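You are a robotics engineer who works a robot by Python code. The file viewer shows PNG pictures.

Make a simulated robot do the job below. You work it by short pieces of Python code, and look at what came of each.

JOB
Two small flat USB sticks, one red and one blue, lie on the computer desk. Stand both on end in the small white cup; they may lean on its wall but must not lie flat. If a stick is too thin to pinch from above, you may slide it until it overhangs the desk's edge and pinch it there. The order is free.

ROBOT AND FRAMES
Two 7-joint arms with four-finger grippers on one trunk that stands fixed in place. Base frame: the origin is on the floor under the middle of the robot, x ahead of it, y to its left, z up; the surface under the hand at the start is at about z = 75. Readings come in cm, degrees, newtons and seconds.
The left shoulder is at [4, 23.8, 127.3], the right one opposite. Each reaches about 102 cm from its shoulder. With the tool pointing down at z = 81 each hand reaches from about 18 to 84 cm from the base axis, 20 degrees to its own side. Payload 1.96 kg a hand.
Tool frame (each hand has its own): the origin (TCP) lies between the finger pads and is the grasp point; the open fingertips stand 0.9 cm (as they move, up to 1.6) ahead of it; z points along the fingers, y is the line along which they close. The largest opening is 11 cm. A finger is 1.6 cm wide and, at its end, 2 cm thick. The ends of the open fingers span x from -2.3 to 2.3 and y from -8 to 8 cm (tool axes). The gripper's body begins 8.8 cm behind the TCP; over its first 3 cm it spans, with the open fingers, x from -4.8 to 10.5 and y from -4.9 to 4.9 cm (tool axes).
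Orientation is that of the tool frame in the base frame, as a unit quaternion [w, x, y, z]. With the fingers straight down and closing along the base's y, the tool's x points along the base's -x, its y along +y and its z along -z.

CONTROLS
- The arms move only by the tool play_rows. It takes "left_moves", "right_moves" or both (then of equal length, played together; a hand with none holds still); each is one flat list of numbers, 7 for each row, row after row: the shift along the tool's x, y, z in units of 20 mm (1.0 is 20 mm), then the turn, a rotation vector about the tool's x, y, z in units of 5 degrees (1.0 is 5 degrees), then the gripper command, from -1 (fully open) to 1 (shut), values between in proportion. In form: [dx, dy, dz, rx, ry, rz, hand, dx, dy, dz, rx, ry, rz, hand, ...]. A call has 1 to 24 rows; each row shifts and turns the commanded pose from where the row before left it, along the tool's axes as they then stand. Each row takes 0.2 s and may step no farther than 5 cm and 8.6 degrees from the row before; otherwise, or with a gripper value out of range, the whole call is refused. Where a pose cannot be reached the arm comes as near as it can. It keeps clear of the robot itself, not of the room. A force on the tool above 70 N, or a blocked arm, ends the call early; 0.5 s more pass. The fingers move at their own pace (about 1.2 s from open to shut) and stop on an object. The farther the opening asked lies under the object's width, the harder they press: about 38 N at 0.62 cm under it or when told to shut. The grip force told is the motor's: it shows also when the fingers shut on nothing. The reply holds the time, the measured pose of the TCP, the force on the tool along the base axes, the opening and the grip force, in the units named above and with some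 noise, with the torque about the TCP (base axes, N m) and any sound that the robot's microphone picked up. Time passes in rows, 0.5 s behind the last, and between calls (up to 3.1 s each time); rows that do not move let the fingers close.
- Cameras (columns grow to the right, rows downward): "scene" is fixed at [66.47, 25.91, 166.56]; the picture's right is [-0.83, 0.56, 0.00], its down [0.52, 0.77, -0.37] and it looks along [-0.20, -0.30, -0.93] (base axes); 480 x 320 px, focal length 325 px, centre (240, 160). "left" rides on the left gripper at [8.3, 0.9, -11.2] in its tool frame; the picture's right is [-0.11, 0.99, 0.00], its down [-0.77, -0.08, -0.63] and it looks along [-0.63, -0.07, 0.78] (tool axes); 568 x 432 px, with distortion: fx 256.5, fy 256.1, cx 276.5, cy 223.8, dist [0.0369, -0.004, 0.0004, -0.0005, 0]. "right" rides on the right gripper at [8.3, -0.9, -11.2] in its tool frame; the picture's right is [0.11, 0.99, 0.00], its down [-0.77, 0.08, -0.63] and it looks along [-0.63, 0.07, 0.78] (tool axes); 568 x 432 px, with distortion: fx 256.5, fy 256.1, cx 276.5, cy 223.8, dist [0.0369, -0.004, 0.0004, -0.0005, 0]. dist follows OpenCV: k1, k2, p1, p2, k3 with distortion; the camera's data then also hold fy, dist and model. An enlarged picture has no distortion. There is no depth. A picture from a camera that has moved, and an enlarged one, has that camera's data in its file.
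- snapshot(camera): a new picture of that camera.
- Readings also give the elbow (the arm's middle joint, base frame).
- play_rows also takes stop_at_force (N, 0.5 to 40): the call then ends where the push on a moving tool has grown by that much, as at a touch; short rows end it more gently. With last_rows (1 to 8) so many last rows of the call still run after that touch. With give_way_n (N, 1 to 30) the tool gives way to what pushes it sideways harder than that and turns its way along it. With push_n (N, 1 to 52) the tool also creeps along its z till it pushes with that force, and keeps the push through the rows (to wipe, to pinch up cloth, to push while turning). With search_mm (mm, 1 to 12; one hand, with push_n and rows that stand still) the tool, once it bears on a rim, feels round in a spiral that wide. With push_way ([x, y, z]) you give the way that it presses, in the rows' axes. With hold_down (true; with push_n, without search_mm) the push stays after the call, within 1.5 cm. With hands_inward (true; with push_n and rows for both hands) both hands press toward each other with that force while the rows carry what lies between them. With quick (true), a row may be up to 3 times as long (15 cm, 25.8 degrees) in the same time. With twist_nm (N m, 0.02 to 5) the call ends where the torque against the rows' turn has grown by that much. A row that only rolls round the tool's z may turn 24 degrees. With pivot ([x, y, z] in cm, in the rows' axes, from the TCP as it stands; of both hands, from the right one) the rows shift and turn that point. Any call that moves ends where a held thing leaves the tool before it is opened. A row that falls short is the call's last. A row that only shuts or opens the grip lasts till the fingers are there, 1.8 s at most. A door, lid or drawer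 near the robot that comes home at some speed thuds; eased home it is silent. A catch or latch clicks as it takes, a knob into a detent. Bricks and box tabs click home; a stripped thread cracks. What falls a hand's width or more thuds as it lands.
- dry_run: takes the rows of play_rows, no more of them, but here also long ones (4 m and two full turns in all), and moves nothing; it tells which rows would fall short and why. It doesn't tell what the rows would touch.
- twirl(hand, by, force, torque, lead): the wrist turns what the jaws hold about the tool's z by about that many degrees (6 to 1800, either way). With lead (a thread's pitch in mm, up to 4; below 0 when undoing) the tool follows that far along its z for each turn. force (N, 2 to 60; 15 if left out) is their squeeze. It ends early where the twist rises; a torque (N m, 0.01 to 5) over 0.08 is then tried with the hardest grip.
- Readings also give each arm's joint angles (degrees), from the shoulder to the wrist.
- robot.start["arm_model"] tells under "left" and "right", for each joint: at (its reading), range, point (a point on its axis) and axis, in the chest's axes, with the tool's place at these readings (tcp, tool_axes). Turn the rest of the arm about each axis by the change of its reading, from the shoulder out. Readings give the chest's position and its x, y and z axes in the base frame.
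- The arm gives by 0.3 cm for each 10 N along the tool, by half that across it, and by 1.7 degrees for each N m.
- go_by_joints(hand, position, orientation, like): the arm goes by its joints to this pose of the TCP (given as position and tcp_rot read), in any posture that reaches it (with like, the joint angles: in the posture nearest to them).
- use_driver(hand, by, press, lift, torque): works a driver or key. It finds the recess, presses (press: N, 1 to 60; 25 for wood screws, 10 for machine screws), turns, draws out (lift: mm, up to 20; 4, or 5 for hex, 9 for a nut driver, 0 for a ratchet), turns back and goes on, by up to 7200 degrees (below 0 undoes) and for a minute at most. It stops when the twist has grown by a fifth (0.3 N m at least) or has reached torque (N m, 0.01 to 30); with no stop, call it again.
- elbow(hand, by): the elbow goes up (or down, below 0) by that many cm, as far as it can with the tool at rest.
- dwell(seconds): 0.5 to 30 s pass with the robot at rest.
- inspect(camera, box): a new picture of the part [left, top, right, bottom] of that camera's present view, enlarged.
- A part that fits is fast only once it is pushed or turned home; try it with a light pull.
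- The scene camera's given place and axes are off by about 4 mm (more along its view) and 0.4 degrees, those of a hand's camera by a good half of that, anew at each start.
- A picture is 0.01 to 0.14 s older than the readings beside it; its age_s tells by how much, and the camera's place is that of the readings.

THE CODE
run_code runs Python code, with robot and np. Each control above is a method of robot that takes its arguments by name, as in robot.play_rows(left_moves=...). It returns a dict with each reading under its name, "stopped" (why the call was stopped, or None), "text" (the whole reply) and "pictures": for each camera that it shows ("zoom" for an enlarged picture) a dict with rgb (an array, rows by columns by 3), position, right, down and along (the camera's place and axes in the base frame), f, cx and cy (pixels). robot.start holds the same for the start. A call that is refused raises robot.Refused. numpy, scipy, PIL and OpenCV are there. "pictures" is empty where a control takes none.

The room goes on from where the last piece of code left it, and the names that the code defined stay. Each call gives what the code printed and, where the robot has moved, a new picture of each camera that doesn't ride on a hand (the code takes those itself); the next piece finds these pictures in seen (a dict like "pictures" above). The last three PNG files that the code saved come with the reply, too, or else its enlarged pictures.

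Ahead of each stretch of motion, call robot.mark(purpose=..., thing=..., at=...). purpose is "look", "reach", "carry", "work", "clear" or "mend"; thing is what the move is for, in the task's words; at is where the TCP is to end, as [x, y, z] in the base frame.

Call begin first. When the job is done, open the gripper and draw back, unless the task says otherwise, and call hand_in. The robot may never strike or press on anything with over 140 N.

Request:
begin()

```text
The code runs in /workdir/runs/start0.
clock: 0.0
left_position: [58.48, 35.64, 103.62]
left_tcp_rot: [0.001, -0.051, 0.999, 0.0]
left_wrist_force: [0.5, 0.1, 0.4]
left_ft_torque: [-0.01, 0.02, 0.02]
left_width: 11.02
left_grasp_force: 0.0
left_joint angles: [73.7, 52.8, -67.6, 100.5, 126.2, -125.6, 95.2]
left_elbow: [32.5, 57.27, 120.28]
right_position: [68.83, -19.85, 97.68]
right_tcp_rot: [0.0, -0.051, 0.999, 0.0]
right_wrist_force: [-0.5, 0.2, 0.0]
right_ft_torque: [0.01, 0.02, -0.02]
right_width: 11.0
right_grasp_force: 0.1
right_joint angles: [78.1, 29.8, -79.3, 78.7, 116.2, -113.2, 79.0]
right_elbow: [43.17, -42.98, 119.61]
chest position: [0.01, 0.04, 127.25]
chest axes: [[1.0, 0.0, 0.0], [0.0, 1.0, 0.0], [0.0, 0.0, 1.0]]
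at 0 s; pictures: scene
```

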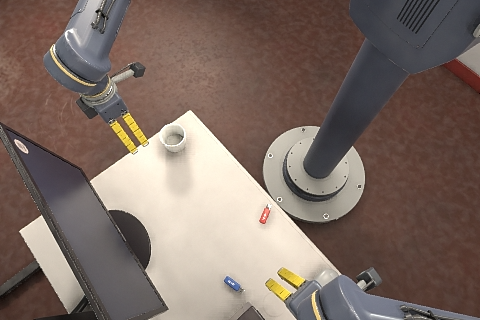

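```python
print(robot.start.keys())
print(robot.start['text'])
print(robot.start['arm_model'])
from PIL import Image
def save(p,name,scale=1):
    im=Image.fromarray(np.asarray(p['rgb']).astype(np.uint8))
    if scale!=1: im=im.resize((int(im.width*scale),int(im.height*scale)),Image.LANCZOS)
    im.save(name)
s=robot.snapshot(camera='scene'); print(s.keys())
ps=s['pictures']['scene']; print({k:v for k,v in ps.items() if k!='rgb'})
save(ps,'scene.png',3)
L0=robot.snapshot(camera='left')['pictures']['left']; save(L0,'left.png',2)
R0=robot.snapshot(camera='right')['pictures']['right']; save(R0,'right.png',2)
print({k:v for k,v in L0.items() if k!='rgb'})
print({k:v for k,v in R0.items() if k!='rgb'})
```

```text
dict_keys(['stopped', 'text', 'clock', 'left_position', 'left_tcp_rot', 'left_wrist_force', 'left_ft_torque', 'left_width', 'left_grasp_force', 'left_joint angles', 'left_elbow', 'right_position', 'right_tcp_rot', 'right_wrist_force', 'right_ft_torque', 'right_width', 'right_grasp_force', 'right_joint angles', 'right_elbow', 'chest position', 'chest axes', 'pictures', 'arm_model'])
clock: 0.0
left_position: [58.48, 35.64, 103.62]
left_tcp_rot: [0.001, -0.051, 0.999, 0.0]
left_wrist_force: [0.5, 0.1, 0.4]
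left_ft_torque: [-0.01, 0.02, 0.02]
left_width: 11.02
left_grasp_force: 0.0
left_joint angles: [73.7, 52.8, -67.6, 100.5, 126.2, -125.6, 95.2]
left_elbow: [32.5, 57.27, 120.28]
right_position: [68.83, -19.85, 97.68]
right_tcp_rot: [0.0, -0.051, 0.999, 0.0]
right_wrist_force: [-0.5, 0.2, 0.0]
right_ft_torque: [0.01, 0.02, -0.02]
right_width: 11.0
right_grasp_force: 0.1
right_joint angles: [78.1, 29.8, -79.3, 78.7, 116.2, -113.2, 79.0]
right_elbow: [43.17, -42.98, 119.61]
chest position: [0.01, 0.04, 127.25]
chest axes: [[1.0, 0.0, 0.0], [0.0, 1.0, 0.0], [0.0, 0.0, 1.0]]
{'left': {'at': [73.74, 52.84, -67.65, 100.5, 126.18, -125.62, 95.17], 'range': [[-66.0, 170.0], [-23.0, 147.0], [-147.0, 147.0], [2.0, 144.0], [-164.0, 164.0], [-164.0, 164.0], [-172.0, 172.0]], 'point': [[4.0, 16.11, 0.0], [4.0, 23.83, 0.0], [11.7, 34.41, -2.25], [32.35, 57.25, -6.96], [42.37, 51.87, -5.36], [58.59, 35.65, -0.99], [58.6, 35.65, -6.49]], 'axis': [[0.0, -1.0, 0.0], [0.28, 0.0, 0.96], [-0.5798, -0.797, 0.1691], [0.032, -0.2297, -0.9727], [-0.6948, 0.6945, -0.1869], [-0.8661, -0.0117, 0.4998], [-0.0005, 0.0001, 1.0]], 'slides': [False, False, False, False, False, False, False], 'tcp': [58.6, 35.65, -23.78], 'tool_axes': [[-0.9946, -0.1036, -0.0004], [-0.1036, 0.9946, -0.0002], [0.0005, -0.0001, -1.0]]}, 'right': {'at': [78.14, 29.83, -79.25, 78.73, 116.17, -113.22, 78.99], 'range': [[-66.0, 170.0], [-23.0, 147.0], [-147.0, 147.0], [2.0, 144.0], [-164.0, 164.0], [-164.0, 164.0], [-172.0, 172.0]], 'point': [[4.0, -16.11, 0.0], [4.0, -23.83, 0.0], [15.27, -30.43, -2.37], [43.28, -43.02, -7.62], [53.09, -37.07, -7.75], [68.8, -19.81, -6.68], [68.8, -19.81, -12.18]], 'axis': [[0.0, -1.0, 0.0], [-0.2056, 0.0, -0.9786], [0.849, -0.4974, -0.1783], [0.1112, -0.1618, 0.9805], [0.6725, 0.7387, 0.0457],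 [0.8626, -0.0772, -0.5], [0.0002, 0.0001, -1.0]], 'slides': [False, False, False, False, False, False, False], 'tcp': [68.8, -19.81, -29.47], 'tool_axes': [[-0.9947, -0.1026, -0.0002], [-0.1026, 0.9947, 0.0], [0.0002, 0.0001, -1.0]]}}
dict_keys(['stopped', 'text', 'taken', 'pictures'])
{'position': array([ 66.47,  25.91, 166.56]), 'right': array([-0.8313,  0.5558,  0.    ]), 'down': array([ 0.5173,  0.7736, -0.3659]), 'along': array([-0.2034, -0.3042, -0.9307]), 'f': 325.4, 'cx': 240.0, 'cy': 160.0, 'age_s': 0.081}
{'position': array([ 50.29,  35.68, 114.66]), 'right': array([ 3.1e-03,  1.0e+00, -6.0e-04]), 'down': array([ 0.7759, -0.002 ,  0.631 ]), 'along': array([ 0.631 , -0.0024, -0.7759]), 'f': 256.5, 'cx': 276.5, 'cy': 223.8, 'fy': 256.1, 'dist': array([ 0.0369, -0.004 ,  0.0004, -0.0005,  0.    ]), 'model': 'radial', 'age_s': 0.026}
{'position': array([ 60.63, -21.55, 109.02]), 'right': array([-2.082e-01,  9.780e-01,  9.000e-04]), 'down': array([0.76  , 0.1612, 0.6297]), 'along': array([ 0.6157,  0.1318, -0.7769]), 'f': 256.5, 'cx': 276.5, 'cy': 223.8, 'fy': 256.1, 'dist': array([ 0.0369, -0.004 ,  0.0004, -0.0005,  0.    ]), 'model': 'radial', 'age_s': 0.013}
at 0 s; pictures: scene.png, left.png, right.png
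```

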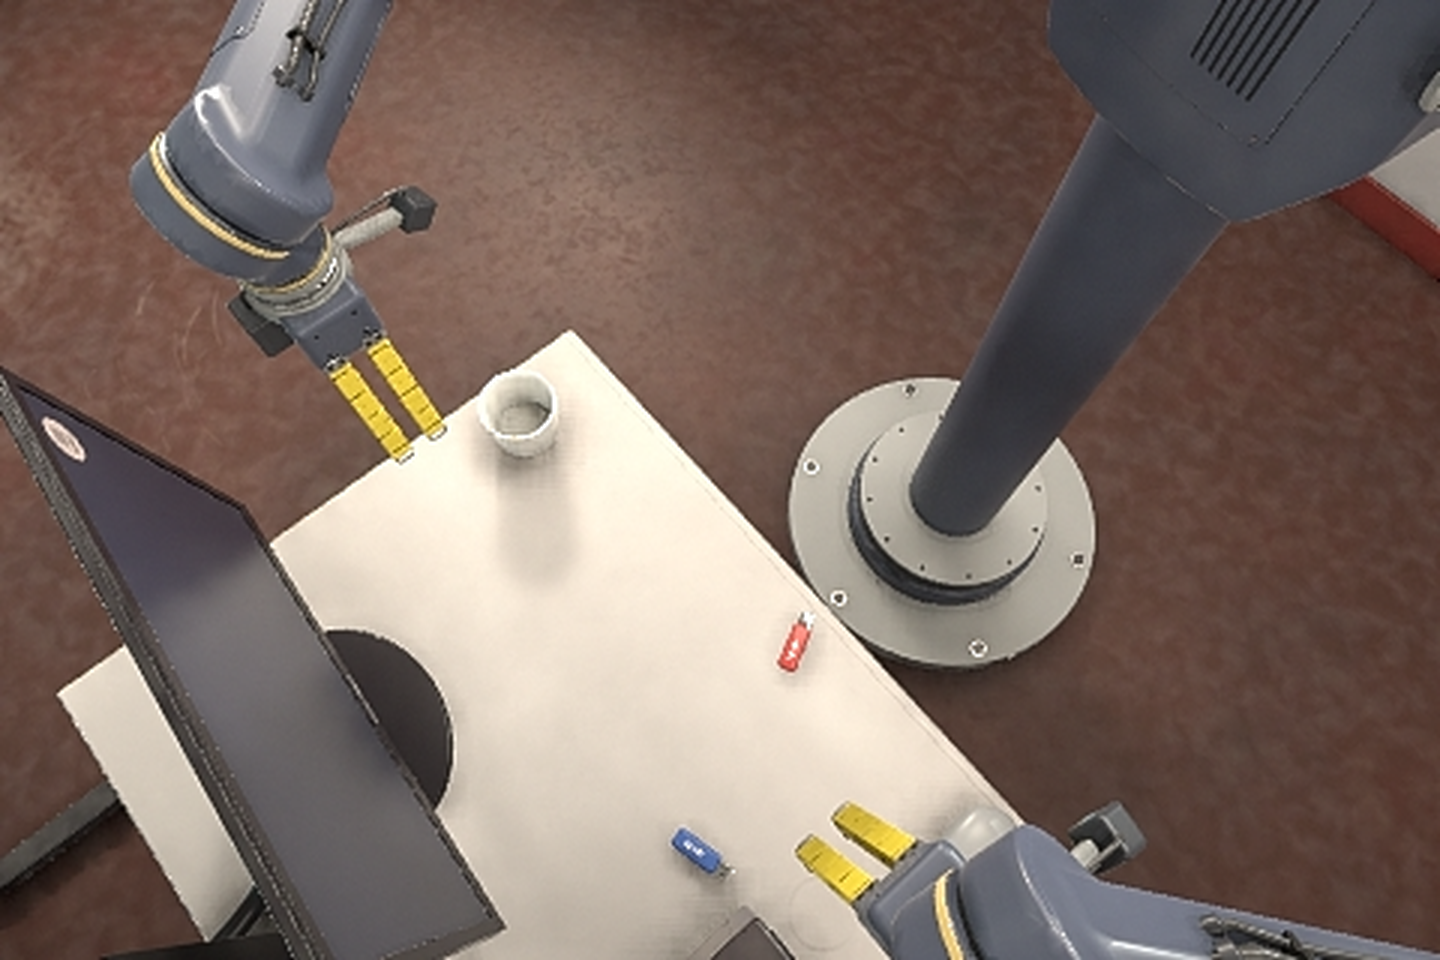

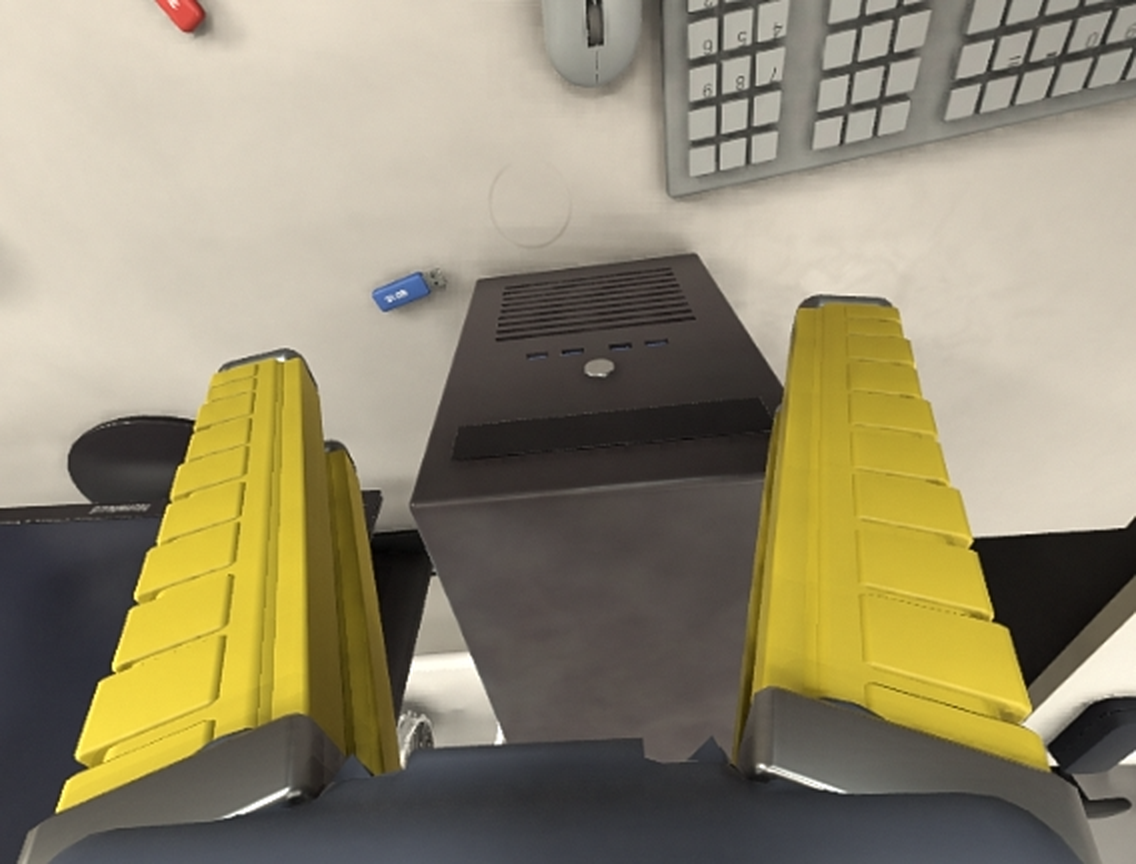

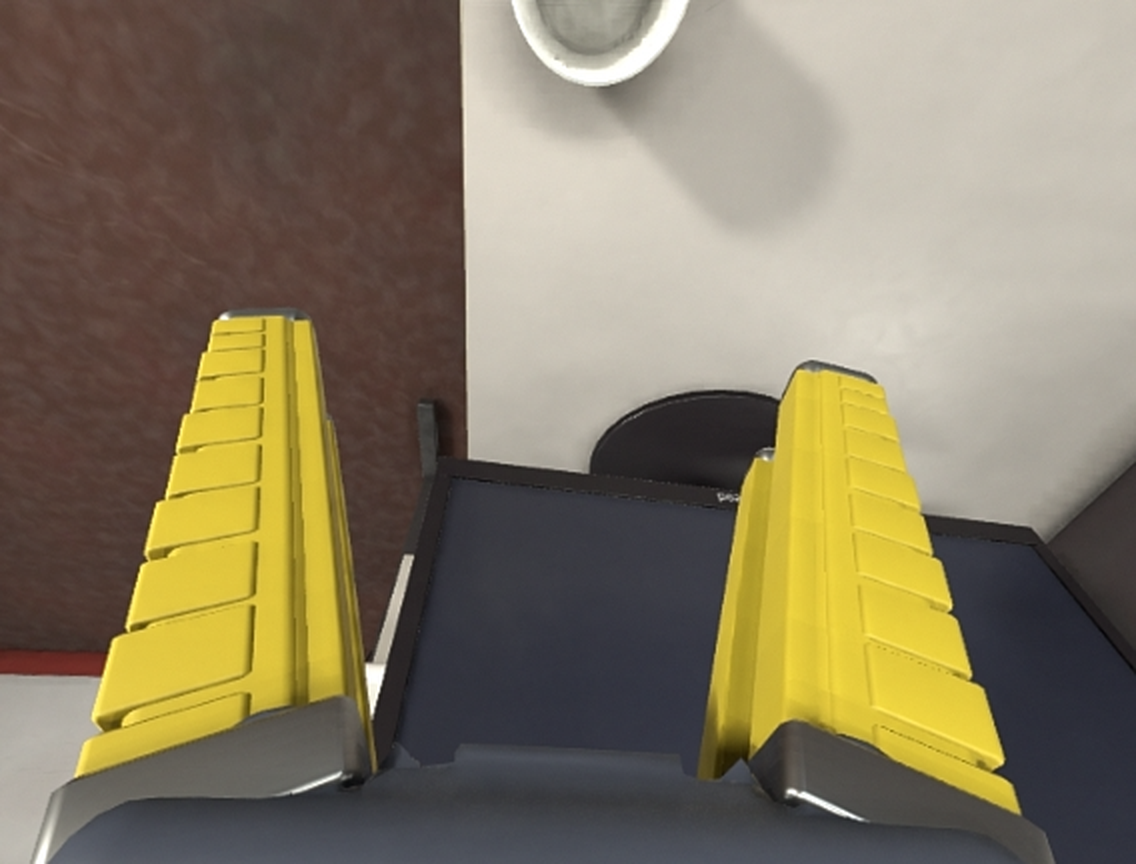

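```python
def insp(cam,box,name):
    r=robot.inspect(camera=cam,box=box); p=r['pictures']['zoom']; save(p,name); 
    print(name,p['rgb'].shape,{k:(np.round(v,4) if k!='model' else v) for k,v in p.items() if k!='rgb'})
    return p
Zr=insp('scene',[235,193,295,233],'zr.png')
Zb=insp('scene',[203,264,263,304],'zb.png')
Zc=insp('scene',[138,110,213,160],'zc.png')
```

```text
zr.png (320, 480, 3) {'position': array([ 66.47,  25.91, 166.56]), 'right': array([-0.8313,  0.5558,  0.    ]), 'down': array([ 0.5173,  0.7736, -0.3659]), 'along': array([-0.2034, -0.3042, -0.9307]), 'f': np.float64(2602.9), 'cx': np.float64(40.0), 'cy': np.float64(-264.0), 'age_s': np.float64(0.081)}
zb.png (320, 480, 3) {'position': array([ 66.47,  25.91, 166.56]), 'right': array([-0.8313,  0.5558,  0.    ]), 'down': array([ 0.5173,  0.7736, -0.3659]), 'along': array([-0.2034, -0.3042, -0.9307]), 'f': np.float64(2602.9), 'cx': np.float64(296.0), 'cy': np.float64(-832.0), 'age_s': np.float64(0.081)}
zc.png (320, 480, 3) {'position': array([ 66.47,  25.91, 166.56]), 'right': array([-0.8313,  0.5558,  0.    ]), 'down': array([ 0.5173,  0.7736, -0.3659]), 'along': array([-0.2034, -0.3042, -0.9307]), 'f': np.float64(2082.3), 'cx': np.float64(652.8), 'cy': np.float64(320.0), 'age_s': np.float64(0.081)}
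at 0 s; pictures: zr.png, zb.png, zc.png
```

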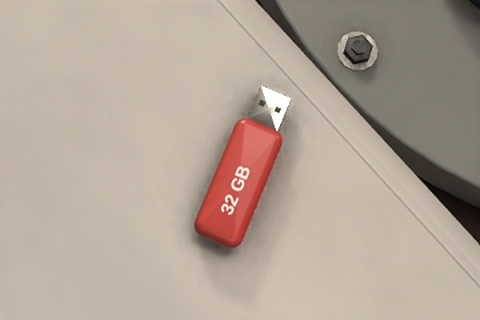

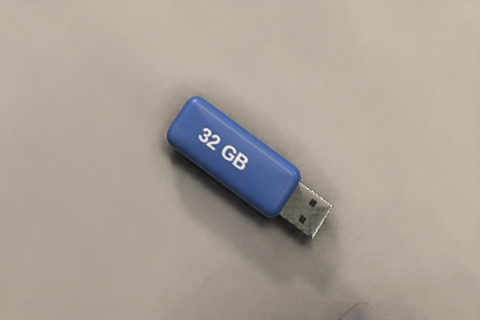

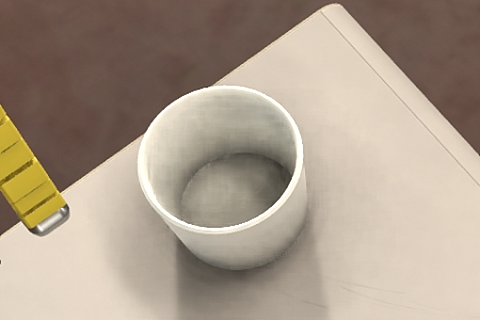

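```python
Lb=insp('left',[160,115,245,175],'lb.png')
Lr=insp('left',[55,0,135,50],'lr.png')
Rc=insp('right',[235,0,365,80],'rc.png')
import cv2
def ray(p,u,v):
    if 'dist' in p and p.get('dist') is not None:
        K=np.array([[p['f'],0,p['cx']],[0,p.get('fy',p['f']),p['cy']],[0,0,1]])
        x,y=cv2.undistortPoints(np.array([[[u,v]]],float),K,np.array(p['dist'],float))[0,0]
    else:
        x=(u-p['cx'])/p['f']; y=(v-p['cy'])/p.get('fy',p['f'])
    d=np.array(p['along'])+x*np.array(p['right'])+y*np.array(p['down'])
    return np.array(p['position'],float),d/np.linalg.norm(d)
def onz(p,u,v,z):
    o,d=ray(p,u,v); return o+d*(z-o[2])/d[2]
def tri(*obs):
    A=np.zeros((3,3));b=np.zeros(3);rs=[ray(*o) for o in obs]
    for o,d in rs:
        M=np.eye(3)-np.outer(d,d);A+=M;b+=M@o
    X=np.linalg.solve(A,b)
    return X,[float(np.linalg.norm(np.cross(X-o,d))) for o,d in rs]
def proj(p,X):
    d=np.array(X,float)-p['position']; z=d@p['along']; x=d@p['right']/z; y=d@p['down']/z
    if 'dist' in p:
        k1,k2,p1,p2,k3=p['dist']; r2=x*x+y*y; c=1+k1*r2+k2*r2*r2+k3*r2**3
        x,y=x*c+2*p1*x*y+p2*(r2+2*x*x), y*c+p1*(r2+2*y*y)+2*p2*x*y
    return np.array([p['cx']+p['f']*x,p['cy']+p.get('fy',p['f'])*y])
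np.set_printoptions(precision=2,suppress=True)
for n,(u,v) in dict(red_tail=(215,241),red_neck=(261,126),red_tip=(277,91),red_l=(213,172),red_r=(262,192)).items(): print(n,onz(Zr,u,v,75.7))
for n,(u,v) in dict(b_tail=(180,117),b_neck=(288,196),b_tip=(323,222)).items(): print(n,onz(Zb,u,v,75.7))
for u,v in [(570,330),(1015,820),(800,585),(280,540)]: print('desk',onz(ps,u/3,v/3,75))
```

```text
lb.png (434, 568, 3) {'position': array([ 50.29,  35.68, 114.66]), 'right': array([ 3.1e-03,  1.0e+00, -6.0e-04]), 'down': array([ 0.7759, -0.002 ,  0.631 ]), 'along': array([ 0.631 , -0.0024, -0.7759]), 'f': np.float64(1730.9), 'cx': np.float64(778.7), 'cy': np.float64(745.6), 'age_s': np.float64(0.026)}
lr.png (434, 568, 3) {'position': array([ 50.29,  35.68, 114.66]), 'right': array([ 3.1e-03,  1.0e+00, -6.0e-04]), 'down': array([ 0.7759, -0.002 ,  0.631 ]), 'along': array([ 0.631 , -0.0024, -0.7759]), 'f': np.float64(1900.3), 'cx': np.float64(1581.9), 'cy': np.float64(1626.2), 'age_s': np.float64(0.026)}
rc.png (434, 568, 3) {'position': array([ 60.63, -21.55, 109.02]), 'right': array([-2.082e-01,  9.780e-01,  9.000e-04]), 'down': array([0.76  , 0.1612, 0.6297]), 'along': array([ 0.6157,  0.1318, -0.7769]), 'f': np.float64(1135.4), 'cx': np.float64(181.4), 'cy': np.float64(971.6), 'age_s': np.float64(0.013)}
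red_tail [52.05 15.32 75.7 ]
red_neck [48.36 12.9  75.7 ]
red_tip [47.15 12.19 75.7 ]
red_l [50.72 13.3  75.7 ]
red_r [49.69 14.83 75.7 ]
b_tail [68.37 21.9  75.7 ]
b_neck [66.76 25.88 75.7 ]
b_tip [66.26 27.16 75.7 ]
desk [ 50.23 -27.33  75.  ]
desk [42.72 37.44 75.  ]
desk [46.09  9.35 75.  ]
desk [ 85.98 -22.81  75.  ]
at 0 s; pictures: lb.png, lr.png, rc.png
```

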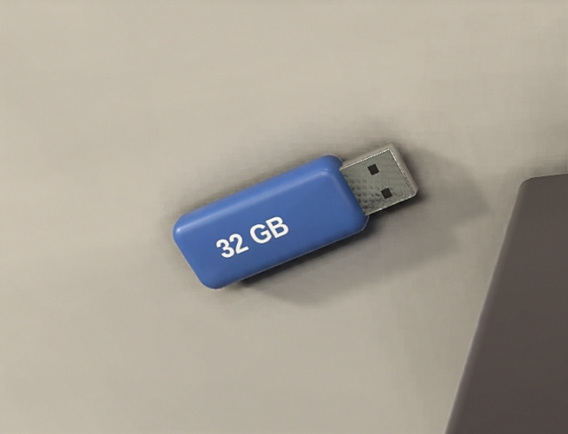

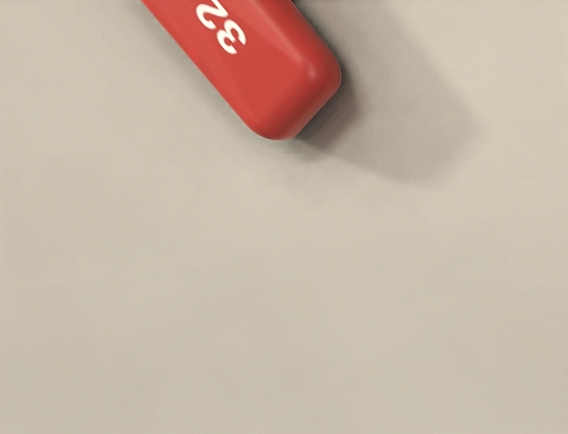

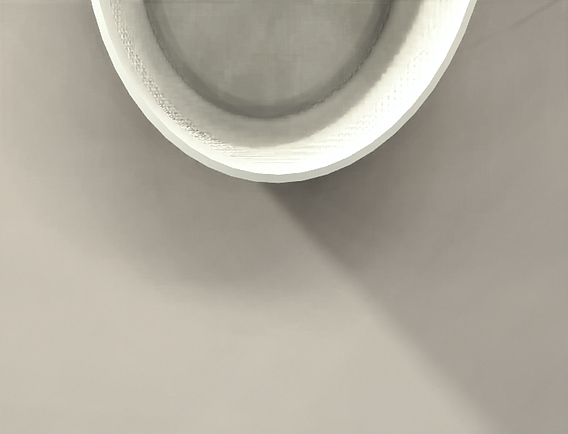

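```python
print(tri((Zb,313,203),(Lb,374,170)))
print(tri((Zb,302,219),(Lb,386,193)))
print('text centre',tri((Zb,222,149),(Lb,253,237)))
print('tipcorner',tri((Zb,333,207),(Lb,391,145)),tri((Zb,313,238),(Lb,417,192)))
print('red 3', tri((Zr,227,208),(Lr,229,38)))
from scipy.optimize import least_squares
# cup outer rim points
rimS=[(139,163),(152,123),(185,95),(226,86),(265,94),(293,118),(303,152),(296,187),(268,219),(215,233),(175,223),(148,196)]
rimR=[(92,0),(108,60),(140,115),(200,167),(275,183),(340,168),(400,122),(450,60),(474,0)]
def res(q):
    cx,cy,z,r=q; o=[]
    for p,pts in((Zc,rimS),(Rc,rimR)):
        for u,v in pts:
            X=onz(p,u,v,z); o.append(np.hypot(X[0]-cx,X[1]-cy)-r)
    return o
f=least_squares(res,[57,-18,82,4]); print(f.x,np.round(f.fun,2))
for z in (80,81,82,83,84):
  for p,pts in((Zc,rimS),(Rc,rimR)):
    g=least_squares(lambda q:[np.hypot(*(onz(p,u,v,z)[:2]-q[:2]))-q[2] for u,v in pts],[57,-18,4]); print(z,g.x)
# bottom outside in scene
bot=[(190,252),(215,265),(240,269),(270,262),(295,240),(305,215)]
g=least_squares(lambda q:[np.hypot(*(onz(Zc,u,v,75)[:2]-q[:2]))-q[2] for u,v in bot],[57,-18,4]); print('bottom',g.x)
inb=[(181,200),(190,178),(215,158),(245,152),(270,159),(290,175)]
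g=least_squares(lambda q:[np.hypot(*(onz(Zc,u,v,75.4)[:2]-q[:2]))-q[2] for u,v in inb],[57,-18,4]); print('inner bottom',g.x)
for n,(u,v) in dict(pc_fl=(476,281),pc_fr=(694,253),kb=(670,197),mouse=(595,88)).items(): print(n,onz(L0,u/2,v/2,75))
```

```text
(array([65.99, 26.2 , 73.64]), [0.38217996748564836, 0.38217996748564187])
(array([66.57, 26.4 , 73.6 ]), [0.385050295531456, 0.38505029553146175])
text centre (array([67.54, 23.1 , 74.01]), [0.42287266131583784, 0.4228726613158176])
tipcorner (array([65.5 , 26.65, 73.37]), [0.4041048389675736, 0.4041048389675795]) (array([66.61, 27.1 , 73.4 ]), [0.3660965285303678, 0.3660965285303722])
red 3 (array([50.3 , 14.29, 75.02]), [0.6569563849151331, 0.6569563849151293])
[ 59.34 -19.97  80.11   3.61] [ 0.44  0.39  0.24  0.02 -0.08 -0.13 -0.15 -0.    0.18  0.27  0.38  0.41
 -0.09 -0.2  -0.35 -0.48 -0.54 -0.42 -0.25  0.08  0.26]
80 [ 59.62 -20.07   3.78]
80 [ 58.59 -19.98   3.83]
81 [ 59.7  -19.54   3.74]
81 [ 58.66 -20.03   3.7 ]
82 [ 59.78 -19.01   3.7 ]
82 [ 58.73 -20.08   3.57]
83 [ 59.86 -18.48   3.65]
83 [ 58.8  -20.14   3.43]
84 [ 59.94 -17.95   3.61]
84 [ 58.87 -20.19   3.3 ]
bottom [ 59.79 -19.85   3.16]
inner bottom [ 59.8  -19.89   2.83]
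pc_fl [65.64 29.57 75.  ]
pc_fr [63.55 46.29 75.  ]
kb [59.66 43.91 75.  ]
mouse [53.4  38.29 75.  ]
at 0 s; pictures: none, as the robot has not moved
```

```python
Zf=insp('scene',[100,110,175,160],'zf.png')
Zg=insp('scene',[252,258,327,308],'zg.png')
Zbase=insp('scene',[235,120,394,226],'zbase.png')
from scipy.spatial.transform import Rotation as Rot
def Rq(q): return Rot.from_quat([q[1],q[2],q[3],q[0]]).as_matrix()
S=robot.start
for h,Z in(('right',Zf),('left',Zg)):
    R=Rq(S[h+'_tcp_rot']);P=np.array(S[h+'_position'])
    for x in(-1.5,1.5):
        for y in(-7.5,-5.5,5.5,7.5):
            print(h,x,y,proj(Z,P+R@[x,y,0.9]))
for z in(0,1,2,3): print(z,proj(Zbase,[0,0,z]))
```

```text
zf.png (320, 480, 3) {'position': array([ 66.47,  25.91, 166.56]), 'right': array([-0.83,  0.56,  0.  ]), 'down': array([ 0.52,  0.77, -0.37]), 'along': array([-0.2 , -0.3 , -0.93]), 'f': np.float64(2082.3), 'cx': np.float64(896.0), 'cy': np.float64(320.0), 'age_s': np.float64(0.081)}
zg.png (320, 480, 3) {'position': array([ 66.47,  25.91, 166.56]), 'right': array([-0.83,  0.56,  0.  ]), 'down': array([ 0.52,  0.77, -0.37]), 'along': array([-0.2 , -0.3 , -0.93]), 'f': np.float64(2082.3), 'cx': np.float64(-76.8), 'cy': np.float64(-627.2), 'age_s': np.float64(0.081)}
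zbase.png (320, 480, 3) {'position': array([ 66.47,  25.91, 166.56]), 'right': array([-0.83,  0.56,  0.  ]), 'down': array([ 0.52,  0.77, -0.37]), 'along': array([-0.2 , -0.3 , -0.93]), 'f': np.float64(982.2), 'cx': np.float64(15.1), 'cy': np.float64(120.8), 'age_s': np.float64(0.081)}
right -1.5 -7.5 [ 30.   -21.21]
right -1.5 -5.5 [57.23 13.89]
right -1.5 5.5 [214.16 216.17]
right -1.5 7.5 [244.07 254.73]
right 1.5 -7.5 [ 97.03 -64.1 ]
right 1.5 -5.5 [124.49 -29.61]
right 1.5 5.5 [282.7  169.09]
right 1.5 7.5 [312.84 206.95]
left -1.5 -7.5 [135.85 147.58]
left -1.5 -5.5 [182.67 205.32]
left -1.5 5.5 [456.94 543.57]
left -1.5 7.5 [510.09 609.12]
left 1.5 -7.5 [212.86  77.41]
left 1.5 -5.5 [259.84 133.81]
left 1.5 5.5 [534.92 463.97]
left 1.5 7.5 [588.19 527.9 ]
0 [242.56 157.07]
1 [243.77 155.22]
2 [244.99 153.34]
3 [246.22 151.45]
at 0 s; pictures: zf.png, zg.png, zbase.png
```

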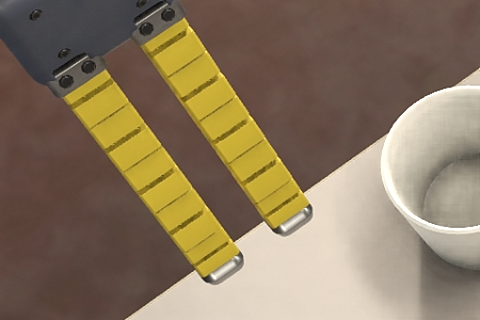

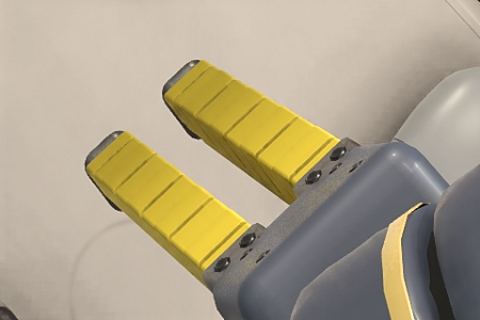

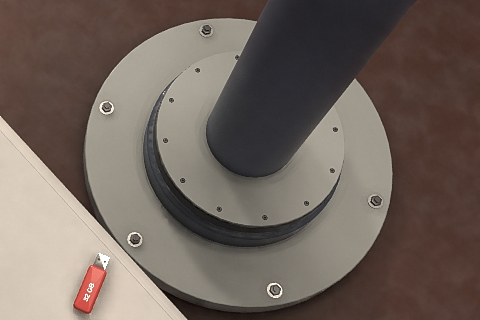

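```python
def adj(p,e):
    # e: small rotation (deg, camera axes) and shift (cm, camera axes)
    q=dict(p); A=np.array([p['right'],p['down'],p['along']],float).T
    q['position']=np.array(p['position'],float)+A@np.array(e[3:6])
    B=A@Rot.from_rotvec(np.radians(e[:3])).as_matrix()
    q['right'],q['down'],q['along']=B.T
    return q
Zm=insp('scene',[120,270,195,320],'a.png')
Lm=insp('left',[130,215,270,320],'b.png')
Zp=insp('scene',[222,280,282,320],'c.png')
```

```text
a.png (320, 480, 3) {'position': array([ 66.47,  25.91, 166.56]), 'right': array([-0.83,  0.56,  0.  ]), 'down': array([ 0.52,  0.77, -0.37]), 'along': array([-0.2 , -0.3 , -0.93]), 'f': np.float64(2082.3), 'cx': np.float64(768.0), 'cy': np.float64(-704.0), 'age_s': np.float64(0.081)}
b.png (434, 568, 3) {'position': array([ 50.29,  35.68, 114.66]), 'right': array([ 0.,  1., -0.]), 'down': array([ 0.78, -0.  ,  0.63]), 'along': array([ 0.63, -0.  , -0.78]), 'f': np.float64(1053.9), 'cx': np.float64(594.5), 'cy': np.float64(38.2), 'age_s': np.float64(0.026)}
c.png (320, 480, 3) {'position': array([ 66.47,  25.91, 166.56]), 'right': array([-0.83,  0.56,  0.  ]), 'down': array([ 0.52,  0.77, -0.37]), 'along': array([-0.2 , -0.3 , -0.93]), 'f': np.float64(2602.9), 'cx': np.float64(144.0), 'cy': np.float64(-960.0), 'age_s': np.float64(0.081)}
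at 0 s; pictures: a.png, b.png, c.png
```

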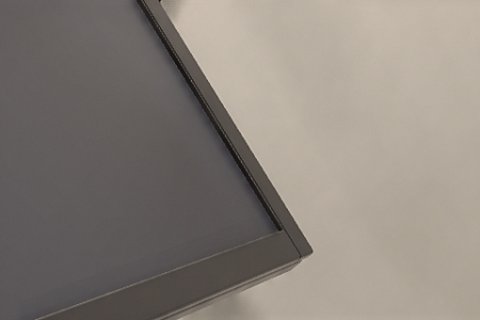

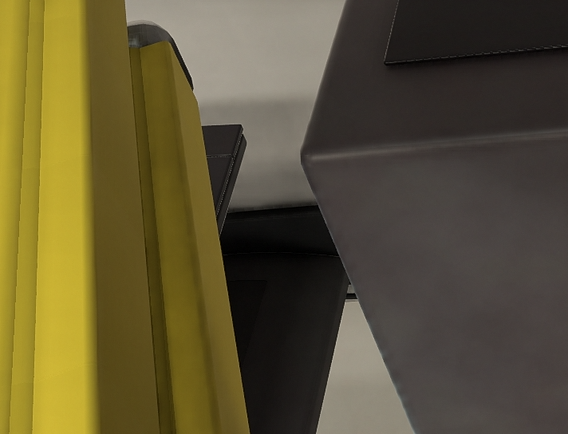

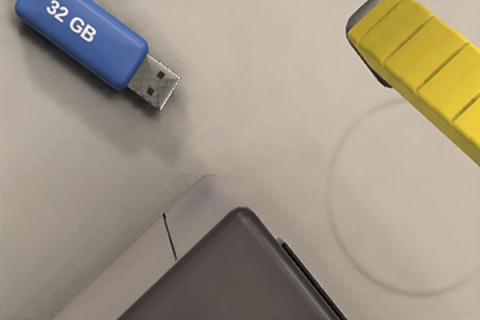

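```python
pts={
 'h1':[('s',Zb,313,203),('l',Lb,374,170)],
 'h2':[('s',Zb,302,219),('l',Lb,386,193)],
 'txt':[('s',Zb,222,149),('l',Lb,253,237)],
 'red3':[('s',Zr,227,208),('l',Lr,229,38)],
 'monBL':[('s',Zm,313,251),('l',Lm,241,125),('r',R0,1031/2,528/2)],
 'monBR':[('s',ps,243/3,503/3),('r',R0,440/2,459/2)],
 'pctop':[('s',Zp,241,208),('l',Lm,302,153)],
}
for k,v in pts.items(): print(k,tri(*[(p,u,w) for c,p,u,w in v]))
keys=list(pts)
X0=np.concatenate([tri(*[(p,u,w) for c,p,u,w in pts[k]])[0] for k in keys])
edgeS=[(570/3,331/3),(280/3,538/3)]; edgeR=[(462/2,5/2),(467/2,440/2)]
def res(q):
    E={'s':q[0:6],'l':q[6:12],'r':q[12:18]}; zd=q[18]; cup=q[19:23]; X=q[23:].reshape(-1,3); o=[]
    o+=list(E['s']/[.3,.3,.3,.3,.3,.5]); o+=list(E['l']/[.18,.18,.18,.18,.18,.25]); o+=list(E['r']/[.18,.18,.18,.18,.18,.25])
    for k,x in zip(keys,X):
        for c,p,u,w in pts[k]:
            s=2.0 if p['f']>800 else 0.8
            o+=list((proj(adj(p,E[c]),x)-[u,w])/s)
    o+=list((proj(adj(Zbase,E['s']),[0,0,2.5])-[239.2,153.2])/1.5)
    o+=[(X[0,2]-zd-0.62)/.1,(X[1,2]-zd-.62)/.1,(X[2,2]-zd-.8)/.1,(X[3,2]-zd-.8)/.1,(X[4,2]-X[5,2])/.1]
    for c,p,pp in (('s',Zc,rimS),('r',Rc,rimR)):
        pa=adj(p,E[c])
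        for u,v in pp:
            Y=onz(pa,u,v,cup[2]); o.append((np.hypot(*(Y[:2]-cup[:2]))-cup[3])/.08)
    a,b=[onz(adj(R0,E['r']),u,v,zd)[:2] for u,v in edgeR]; n=np.array([-(b-a)[1],(b-a)[0]]);n/=np.linalg.norm(n)
    for u,v in [(322,8),(215,81),(60,197)]: o.append((onz(adj(Zc,E['s']),u,v,zd)[:2]-a)@n/.15)
    return np.array(o)
f=least_squares(res,np.r_[np.zeros(18),75,59,-20,80,3.7,X0])
q=f.x; print('Es',q[:6],'El',q[6:12],'Er',q[12:18],'zd',q[18],'cup',q[19:23]); print(dict(zip(keys,q[23:].reshape(-1,3)))); print(np.round(f.fun,1))
C=np.linalg.inv(f.jac.T@f.jac); print(np.sqrt(np.diag(C))[:23])
Es,El,Er=q[:6],q[6:12],q[12:18]; zd=q[18]
```

```text
h1 (array([65.99, 26.2 , 73.64]), [0.38217996748564836, 0.38217996748564187])
h2 (array([66.57, 26.4 , 73.6 ]), [0.385050295531456, 0.38505029553146175])
txt (array([67.54, 23.1 , 74.01]), [0.42287266131583784, 0.4228726613158176])
red3 (array([50.3 , 14.29, 75.02]), [0.6569563849151331, 0.6569563849151293])
monBL (array([82.64, 20.34, 81.49]), [0.5124455228194407, 0.4792664214853195, 0.2510269177406206])
monBR (array([ 85.91, -24.68,  80.87]), [0.269149939038556, 0.26914993903856227])
pctop (array([66.25, 29.65, 98.97]), [0.20860302801535152, 0.2086030280153486])
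Es [ 0.12  0.29  0.17  0.32 -0.2  -0.01] El [-0.24  0.15  0.08  0.04  0.15  0.32] Er [ 0.    0.03 -0.03  0.03 -0.01  0.11] zd 74.99038777921933 cup [ 58.68 -19.94  80.22   3.78]
{'h1': array([65.47, 26.54, 75.62]), 'h2': array([66.02, 26.74, 75.61]), 'txt': array([66.99, 23.52, 75.78]), 'red3': array([50.2, 14.7, 75.8]), 'monBL': array([82.39, 20.41, 81.62]), 'monBR': array([ 84.95, -24.37,  81.63]), 'pctop': array([65.71, 29.86, 99.66])}
[ 0.4  1.   0.6  1.1 -0.7 -0.  -1.3  0.8  0.4  0.2  0.8  1.3  0.   0.2
 -0.2  0.2 -0.1  0.4 -0.2 -0.   0.1 -0.1 -0.  -0.2  0.2  0.1  0.1 -0.2
  0.1  0.1  0.2 -0.5  0.2  0.1  0.   0.2 -0.2  0.2  0.1 -0.3  0.4  0.6
 -0.3 -0.   0.1  0.4 -0.3 -0.1 -0.3  1.2  0.1  0.  -0.1  0.1 -0.1  0.1
  0.5  0.4 -0.4 -0.1 -0.1 -0.6  0.2  0.9 -0.3 -0.2 -0.4 -0.5  0.2  0.3
  0.4 -0.3 -0.2 -0.8  0.4  0.4  0.1 -0.7  1.2]
[0.11 0.11 0.15 0.23 0.22 0.28 0.15 0.15 0.14 0.15 0.15 0.17 0.17 0.16
 0.15 0.17 0.15 0.18 0.3  0.15 0.18 0.26 0.03]
at 0 s; pictures: none, as the robot has not moved
```

```python
for Z,n in((Zr,'zr.png'),(Zb,'zb.png'),(Zc,'zc.png')): save(Z,n,3)
aZr,aZb,aZc,aps=[adj(p,Es) for p in(Zr,Zb,Zc,ps)]
print('monitor top right',[onz(aps,0,122,z) for z in (105,108,110,112)])
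AM=S['arm_model']; CH=np.array([0.01,0.04,127.25])
def fk(h,qd):
    m=AM[h]; R=np.eye(3); t=np.zeros(3); P=[]; A=[]
    for i in range(7):
        a=np.array(m['axis'][i]);a=a/np.linalg.norm(a); p=np.array(m['point'][i])
        P.append(R@p+t+CH); A.append(R@a)
        Ri=Rot.from_rotvec(a*np.radians(qd[i]-m['at'][i])).as_matrix()
        t=R@(p-Ri@p)+t; R=R@Ri
    return R@np.array(m['tcp'])+t+CH, R@np.array(m['tool_axes']).T, np.array(P), np.array(A)
print(fk('right',S['right_joint angles'])[:3])
```

```text
monitor top right [array([ 89.79, -29.92, 105.  ]), array([ 88.64, -27.2 , 108.  ]), array([ 87.87, -25.39, 110.  ]), array([ 87.1 , -23.58, 112.  ])]
(array([ 68.78, -19.74,  97.7 ]), array([[-0.99, -0.1 , -0.  ],
       [-0.1 ,  0.99,  0.  ],
       [ 0.  ,  0.  , -1.  ]]), array([[  4.01, -16.07, 127.25],
       [  4.01, -23.79, 127.25],
       [ 15.28, -30.38, 124.87],
       [ 43.29, -42.96, 119.6 ],
       [ 53.1 , -37.01, 119.45],
       [ 68.81, -19.74, 120.49],
       [ 68.8 , -19.74, 114.99]]))
at 0 s; pictures: zr.png, zb.png, zc.png
```

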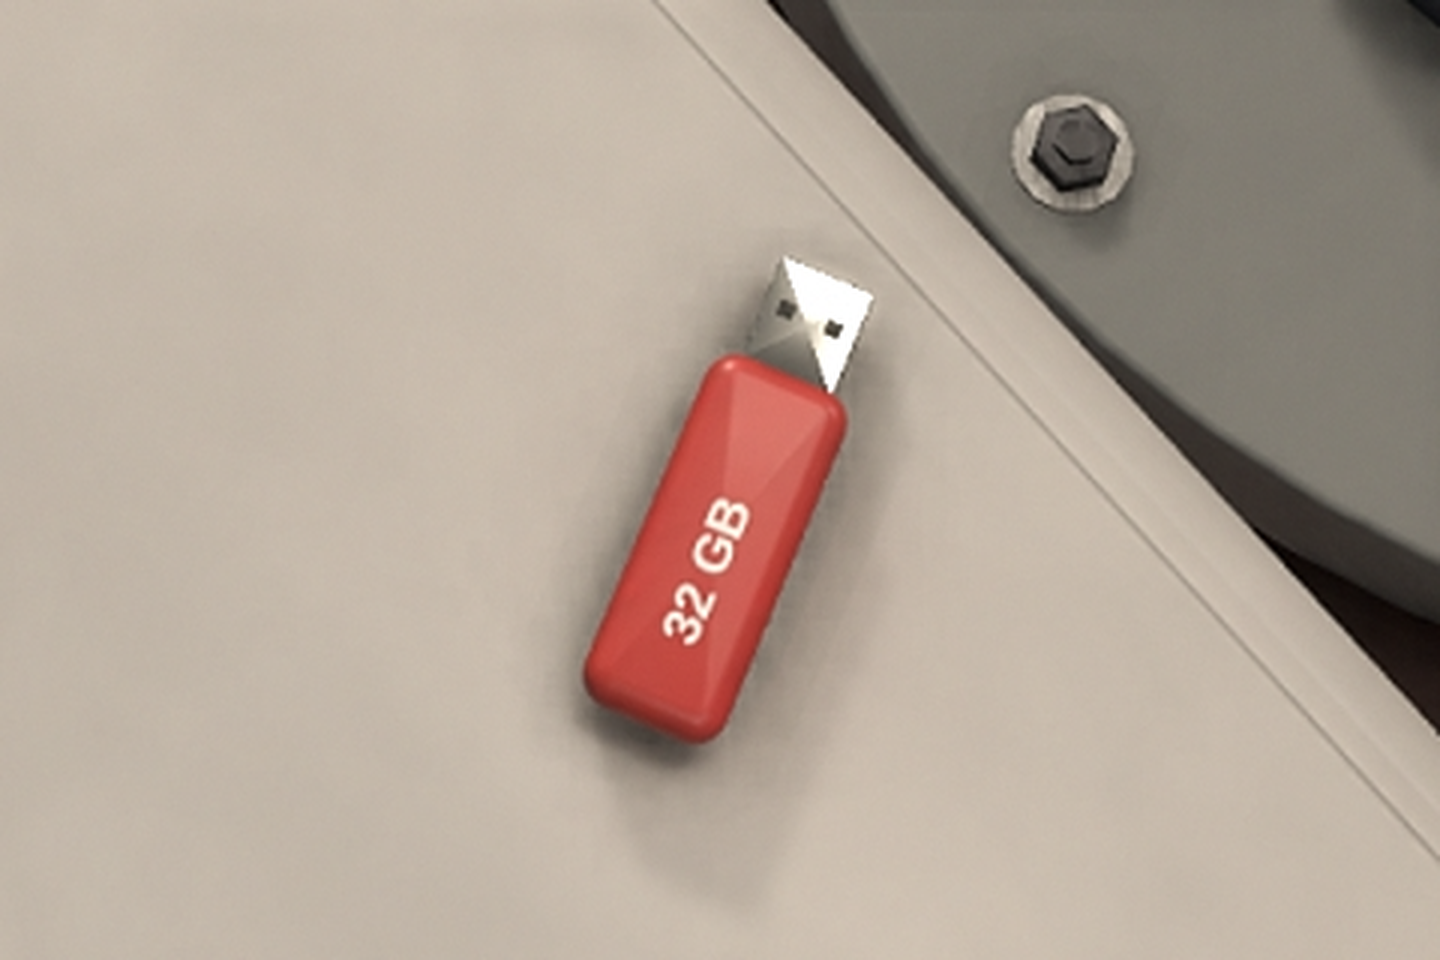

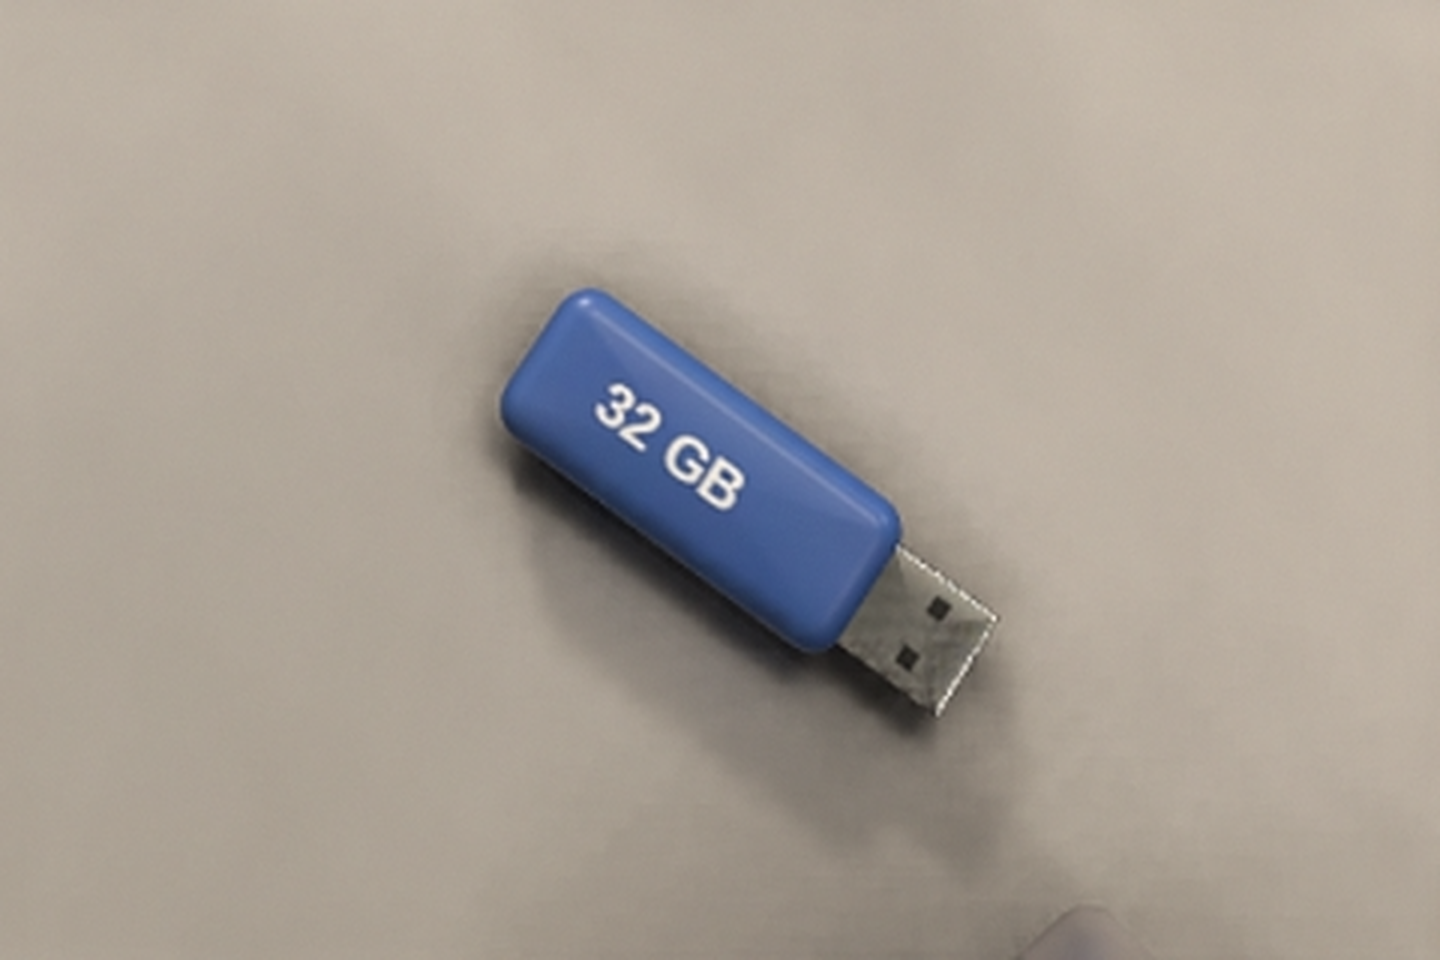

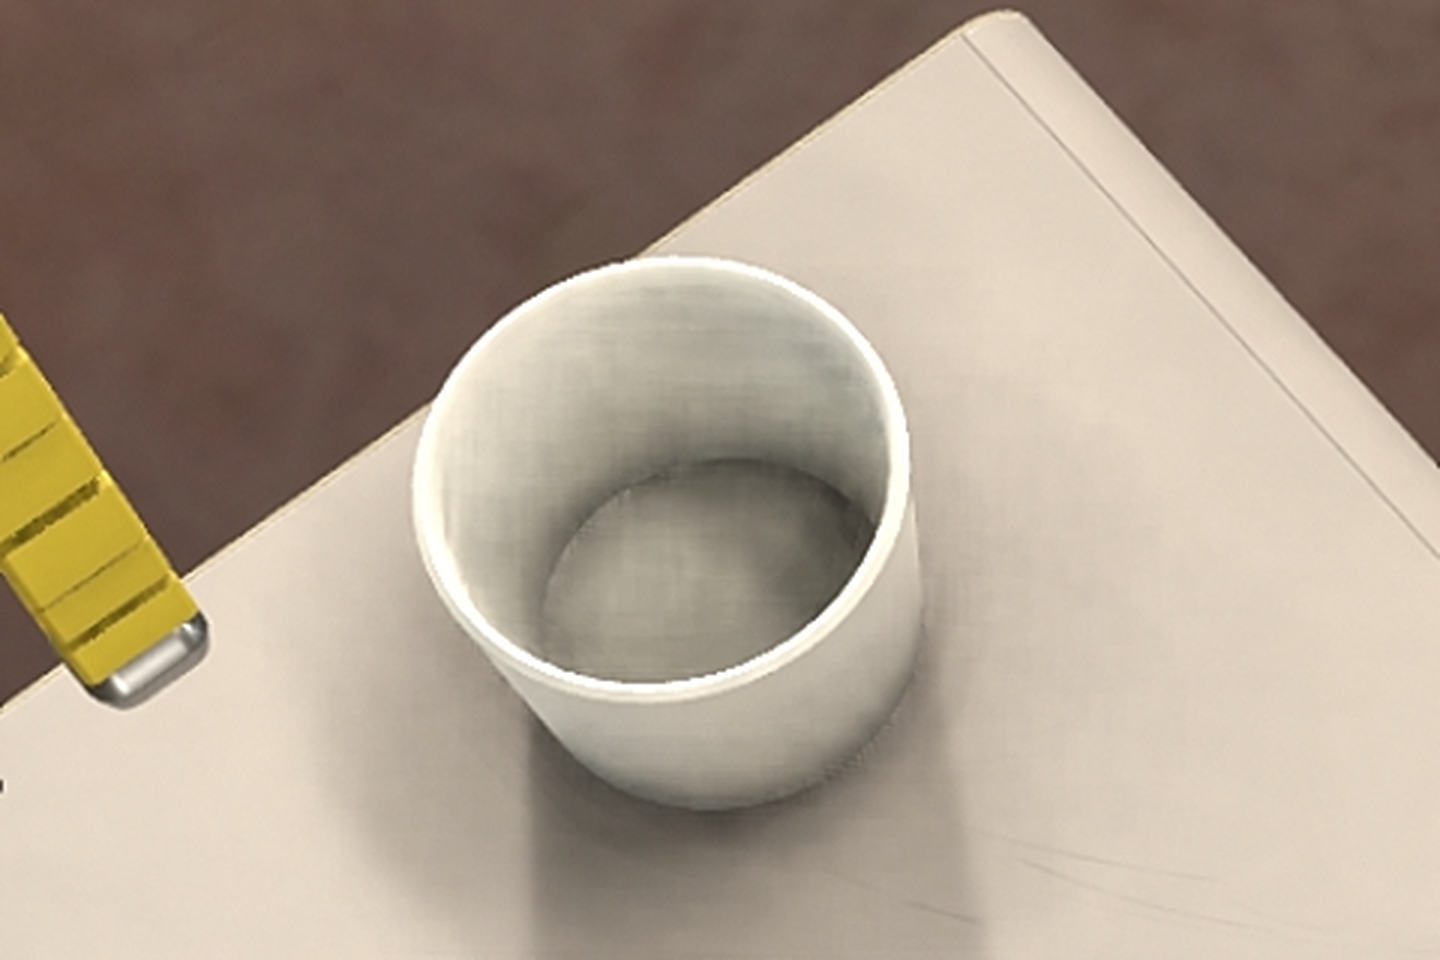

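```python
def mask(p,col):
    a=np.asarray(p['rgb']).astype(float); r,g,b=a[...,0],a[...,1],a[...,2]
    m=((r>1.55*g)&(r>1.55*b)&(r>70)) if col=='red' else ((b>1.22*r)&(b>45))
    m=cv2.morphologyEx(m.astype(np.uint8),cv2.MORPH_OPEN,np.ones((3,3),np.uint8))
    cs,_=cv2.findContours(m,cv2.RETR_EXTERNAL,cv2.CHAIN_APPROX_NONE); c=max(cs,key=cv2.contourArea)
    return c[:,0,:].astype(float)+0.5
rng=np.random.default_rng(0)
U=np.array([[np.cos(a)*np.cos(b),np.sin(a)*np.cos(b),np.sin(b)] for a in np.linspace(0,2*np.pi,16,endpoint=False) for b in np.linspace(-1.5,1.5,9)])
def rbox(L,W,T,r):
    return np.concatenate([np.array([sx*(L/2-r),sy*(W/2-r),sz*(T/2-r)])+r*U for sx in(-1,1) for sy in(-1,1) for sz in(-1,1)])
def projN(p,X):
    d=X-p['position']; z=d@p['along']; return np.c_[p['cx']+p['f']*(d@p['right'])/z,p['cy']+p['f']*(d@p['down'])/z]
ang=np.linspace(0,2*np.pi,48,endpoint=False); DIR=np.c_[np.cos(ang),np.sin(ang)]
def supp(uv): return (uv@DIR.T).max(0)
def stickpts(x,y,th,L,W,T,r,zd=75.0): return rbox(L,W,T,r)@Rot.from_euler('z',th,degrees=True).as_matrix().T+[x,y,zd+T/2]
aLb=adj(Lb,El)
cb,cl,cr=mask(Zb,'blue'),mask(Lb,'blue'),mask(Zr,'red')
def res(q):
    X=stickpts(*q[:7]); X2=X+[q[7],q[8],0]
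    return np.r_[supp(projN(aZb,X))-supp(cb)-.5,supp(projN(aLb,X2))-supp(cl)-.5]
f=least_squares(res,[67,24,112,4.4,1.8,.8,.25,0,0]); print('blue',f.x,np.abs(f.fun).max()); B=f.x
f=least_squares(lambda q:supp(projN(aZr,stickpts(*q[:5],B[5],B[6])))-supp(cr)-.5,[50,14,-147,4.4,1.8]); print('red',f.x,np.abs(f.fun).max()); Rd=f.x
print('red tip',onz(aZr,786/3,256/3,75.62),onz(aZr,875/3,297/3,75.62))
print('blue tip',onz(aZb,998/3,618/3,75.62),onz(aZb,938/3,716/3,75.62))
inb=[(542,610),(560,555),(625,492),(700,462),(750,459),(810,474),(865,515)]
for z in(75.2,75.4,75.6,75.8):
    g=least_squares(lambda q:[np.hypot(*(onz(aZc,u/3,v/3,z)[:2]-q[:2]))-q[2] for u,v in inb],[57,-18,4]); print('inner bottom',z,g.x)
bot=[(560,745),(630,793),(710,810),(800,790),(870,745),(915,675)]
g=least_squares(lambda q:[np.hypot(*(onz(aZc,u/3,v/3,75)[:2]-q[:2]))-q[2] for u,v in bot],[57,-18,4]); print('bottom',g.x)
rin=[(432,480),(470,390),(570,295),(680,268),(800,300),(875,380),(892,460),(860,575),(780,648),(650,684),(530,655),(455,575)]
for z in(80,80.2,80.5):
    g=least_squares(lambda q:[np.hypot(*(onz(aZc,u/3,v/3,z)[:2]-q[:2]))-q[2] for u,v in rin],[57,-18,4]); print('rim inner',z,g.x)
```

```text
blue [ 66.82  23.92 111.16   4.47   1.82   1.     0.4   -0.03  -0.02] 2.5635676597045176
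red [  49.31   14.18 -147.47    4.5     1.79] 0.634341301704012
red tip [46.61 11.82 75.62] [46.02 12.81 75.62]
blue tip [64.98 26.98 75.62] [66.07 27.43 75.62]
inner bottom 75.2 [ 58.8  -19.82   2.91]
inner bottom 75.4 [ 58.82 -19.72   2.9 ]
inner bottom 75.6 [ 58.84 -19.62   2.9 ]
inner bottom 75.8 [ 58.85 -19.52   2.89]
bottom [ 58.75 -19.89   3.27]
rim inner 80 [ 58.66 -20.07   3.53]
rim inner 80.2 [ 58.68 -19.96   3.52]
rim inner 80.5 [ 58.7  -19.8    3.51]
at 0 s; pictures: none, as the robot has not moved
```

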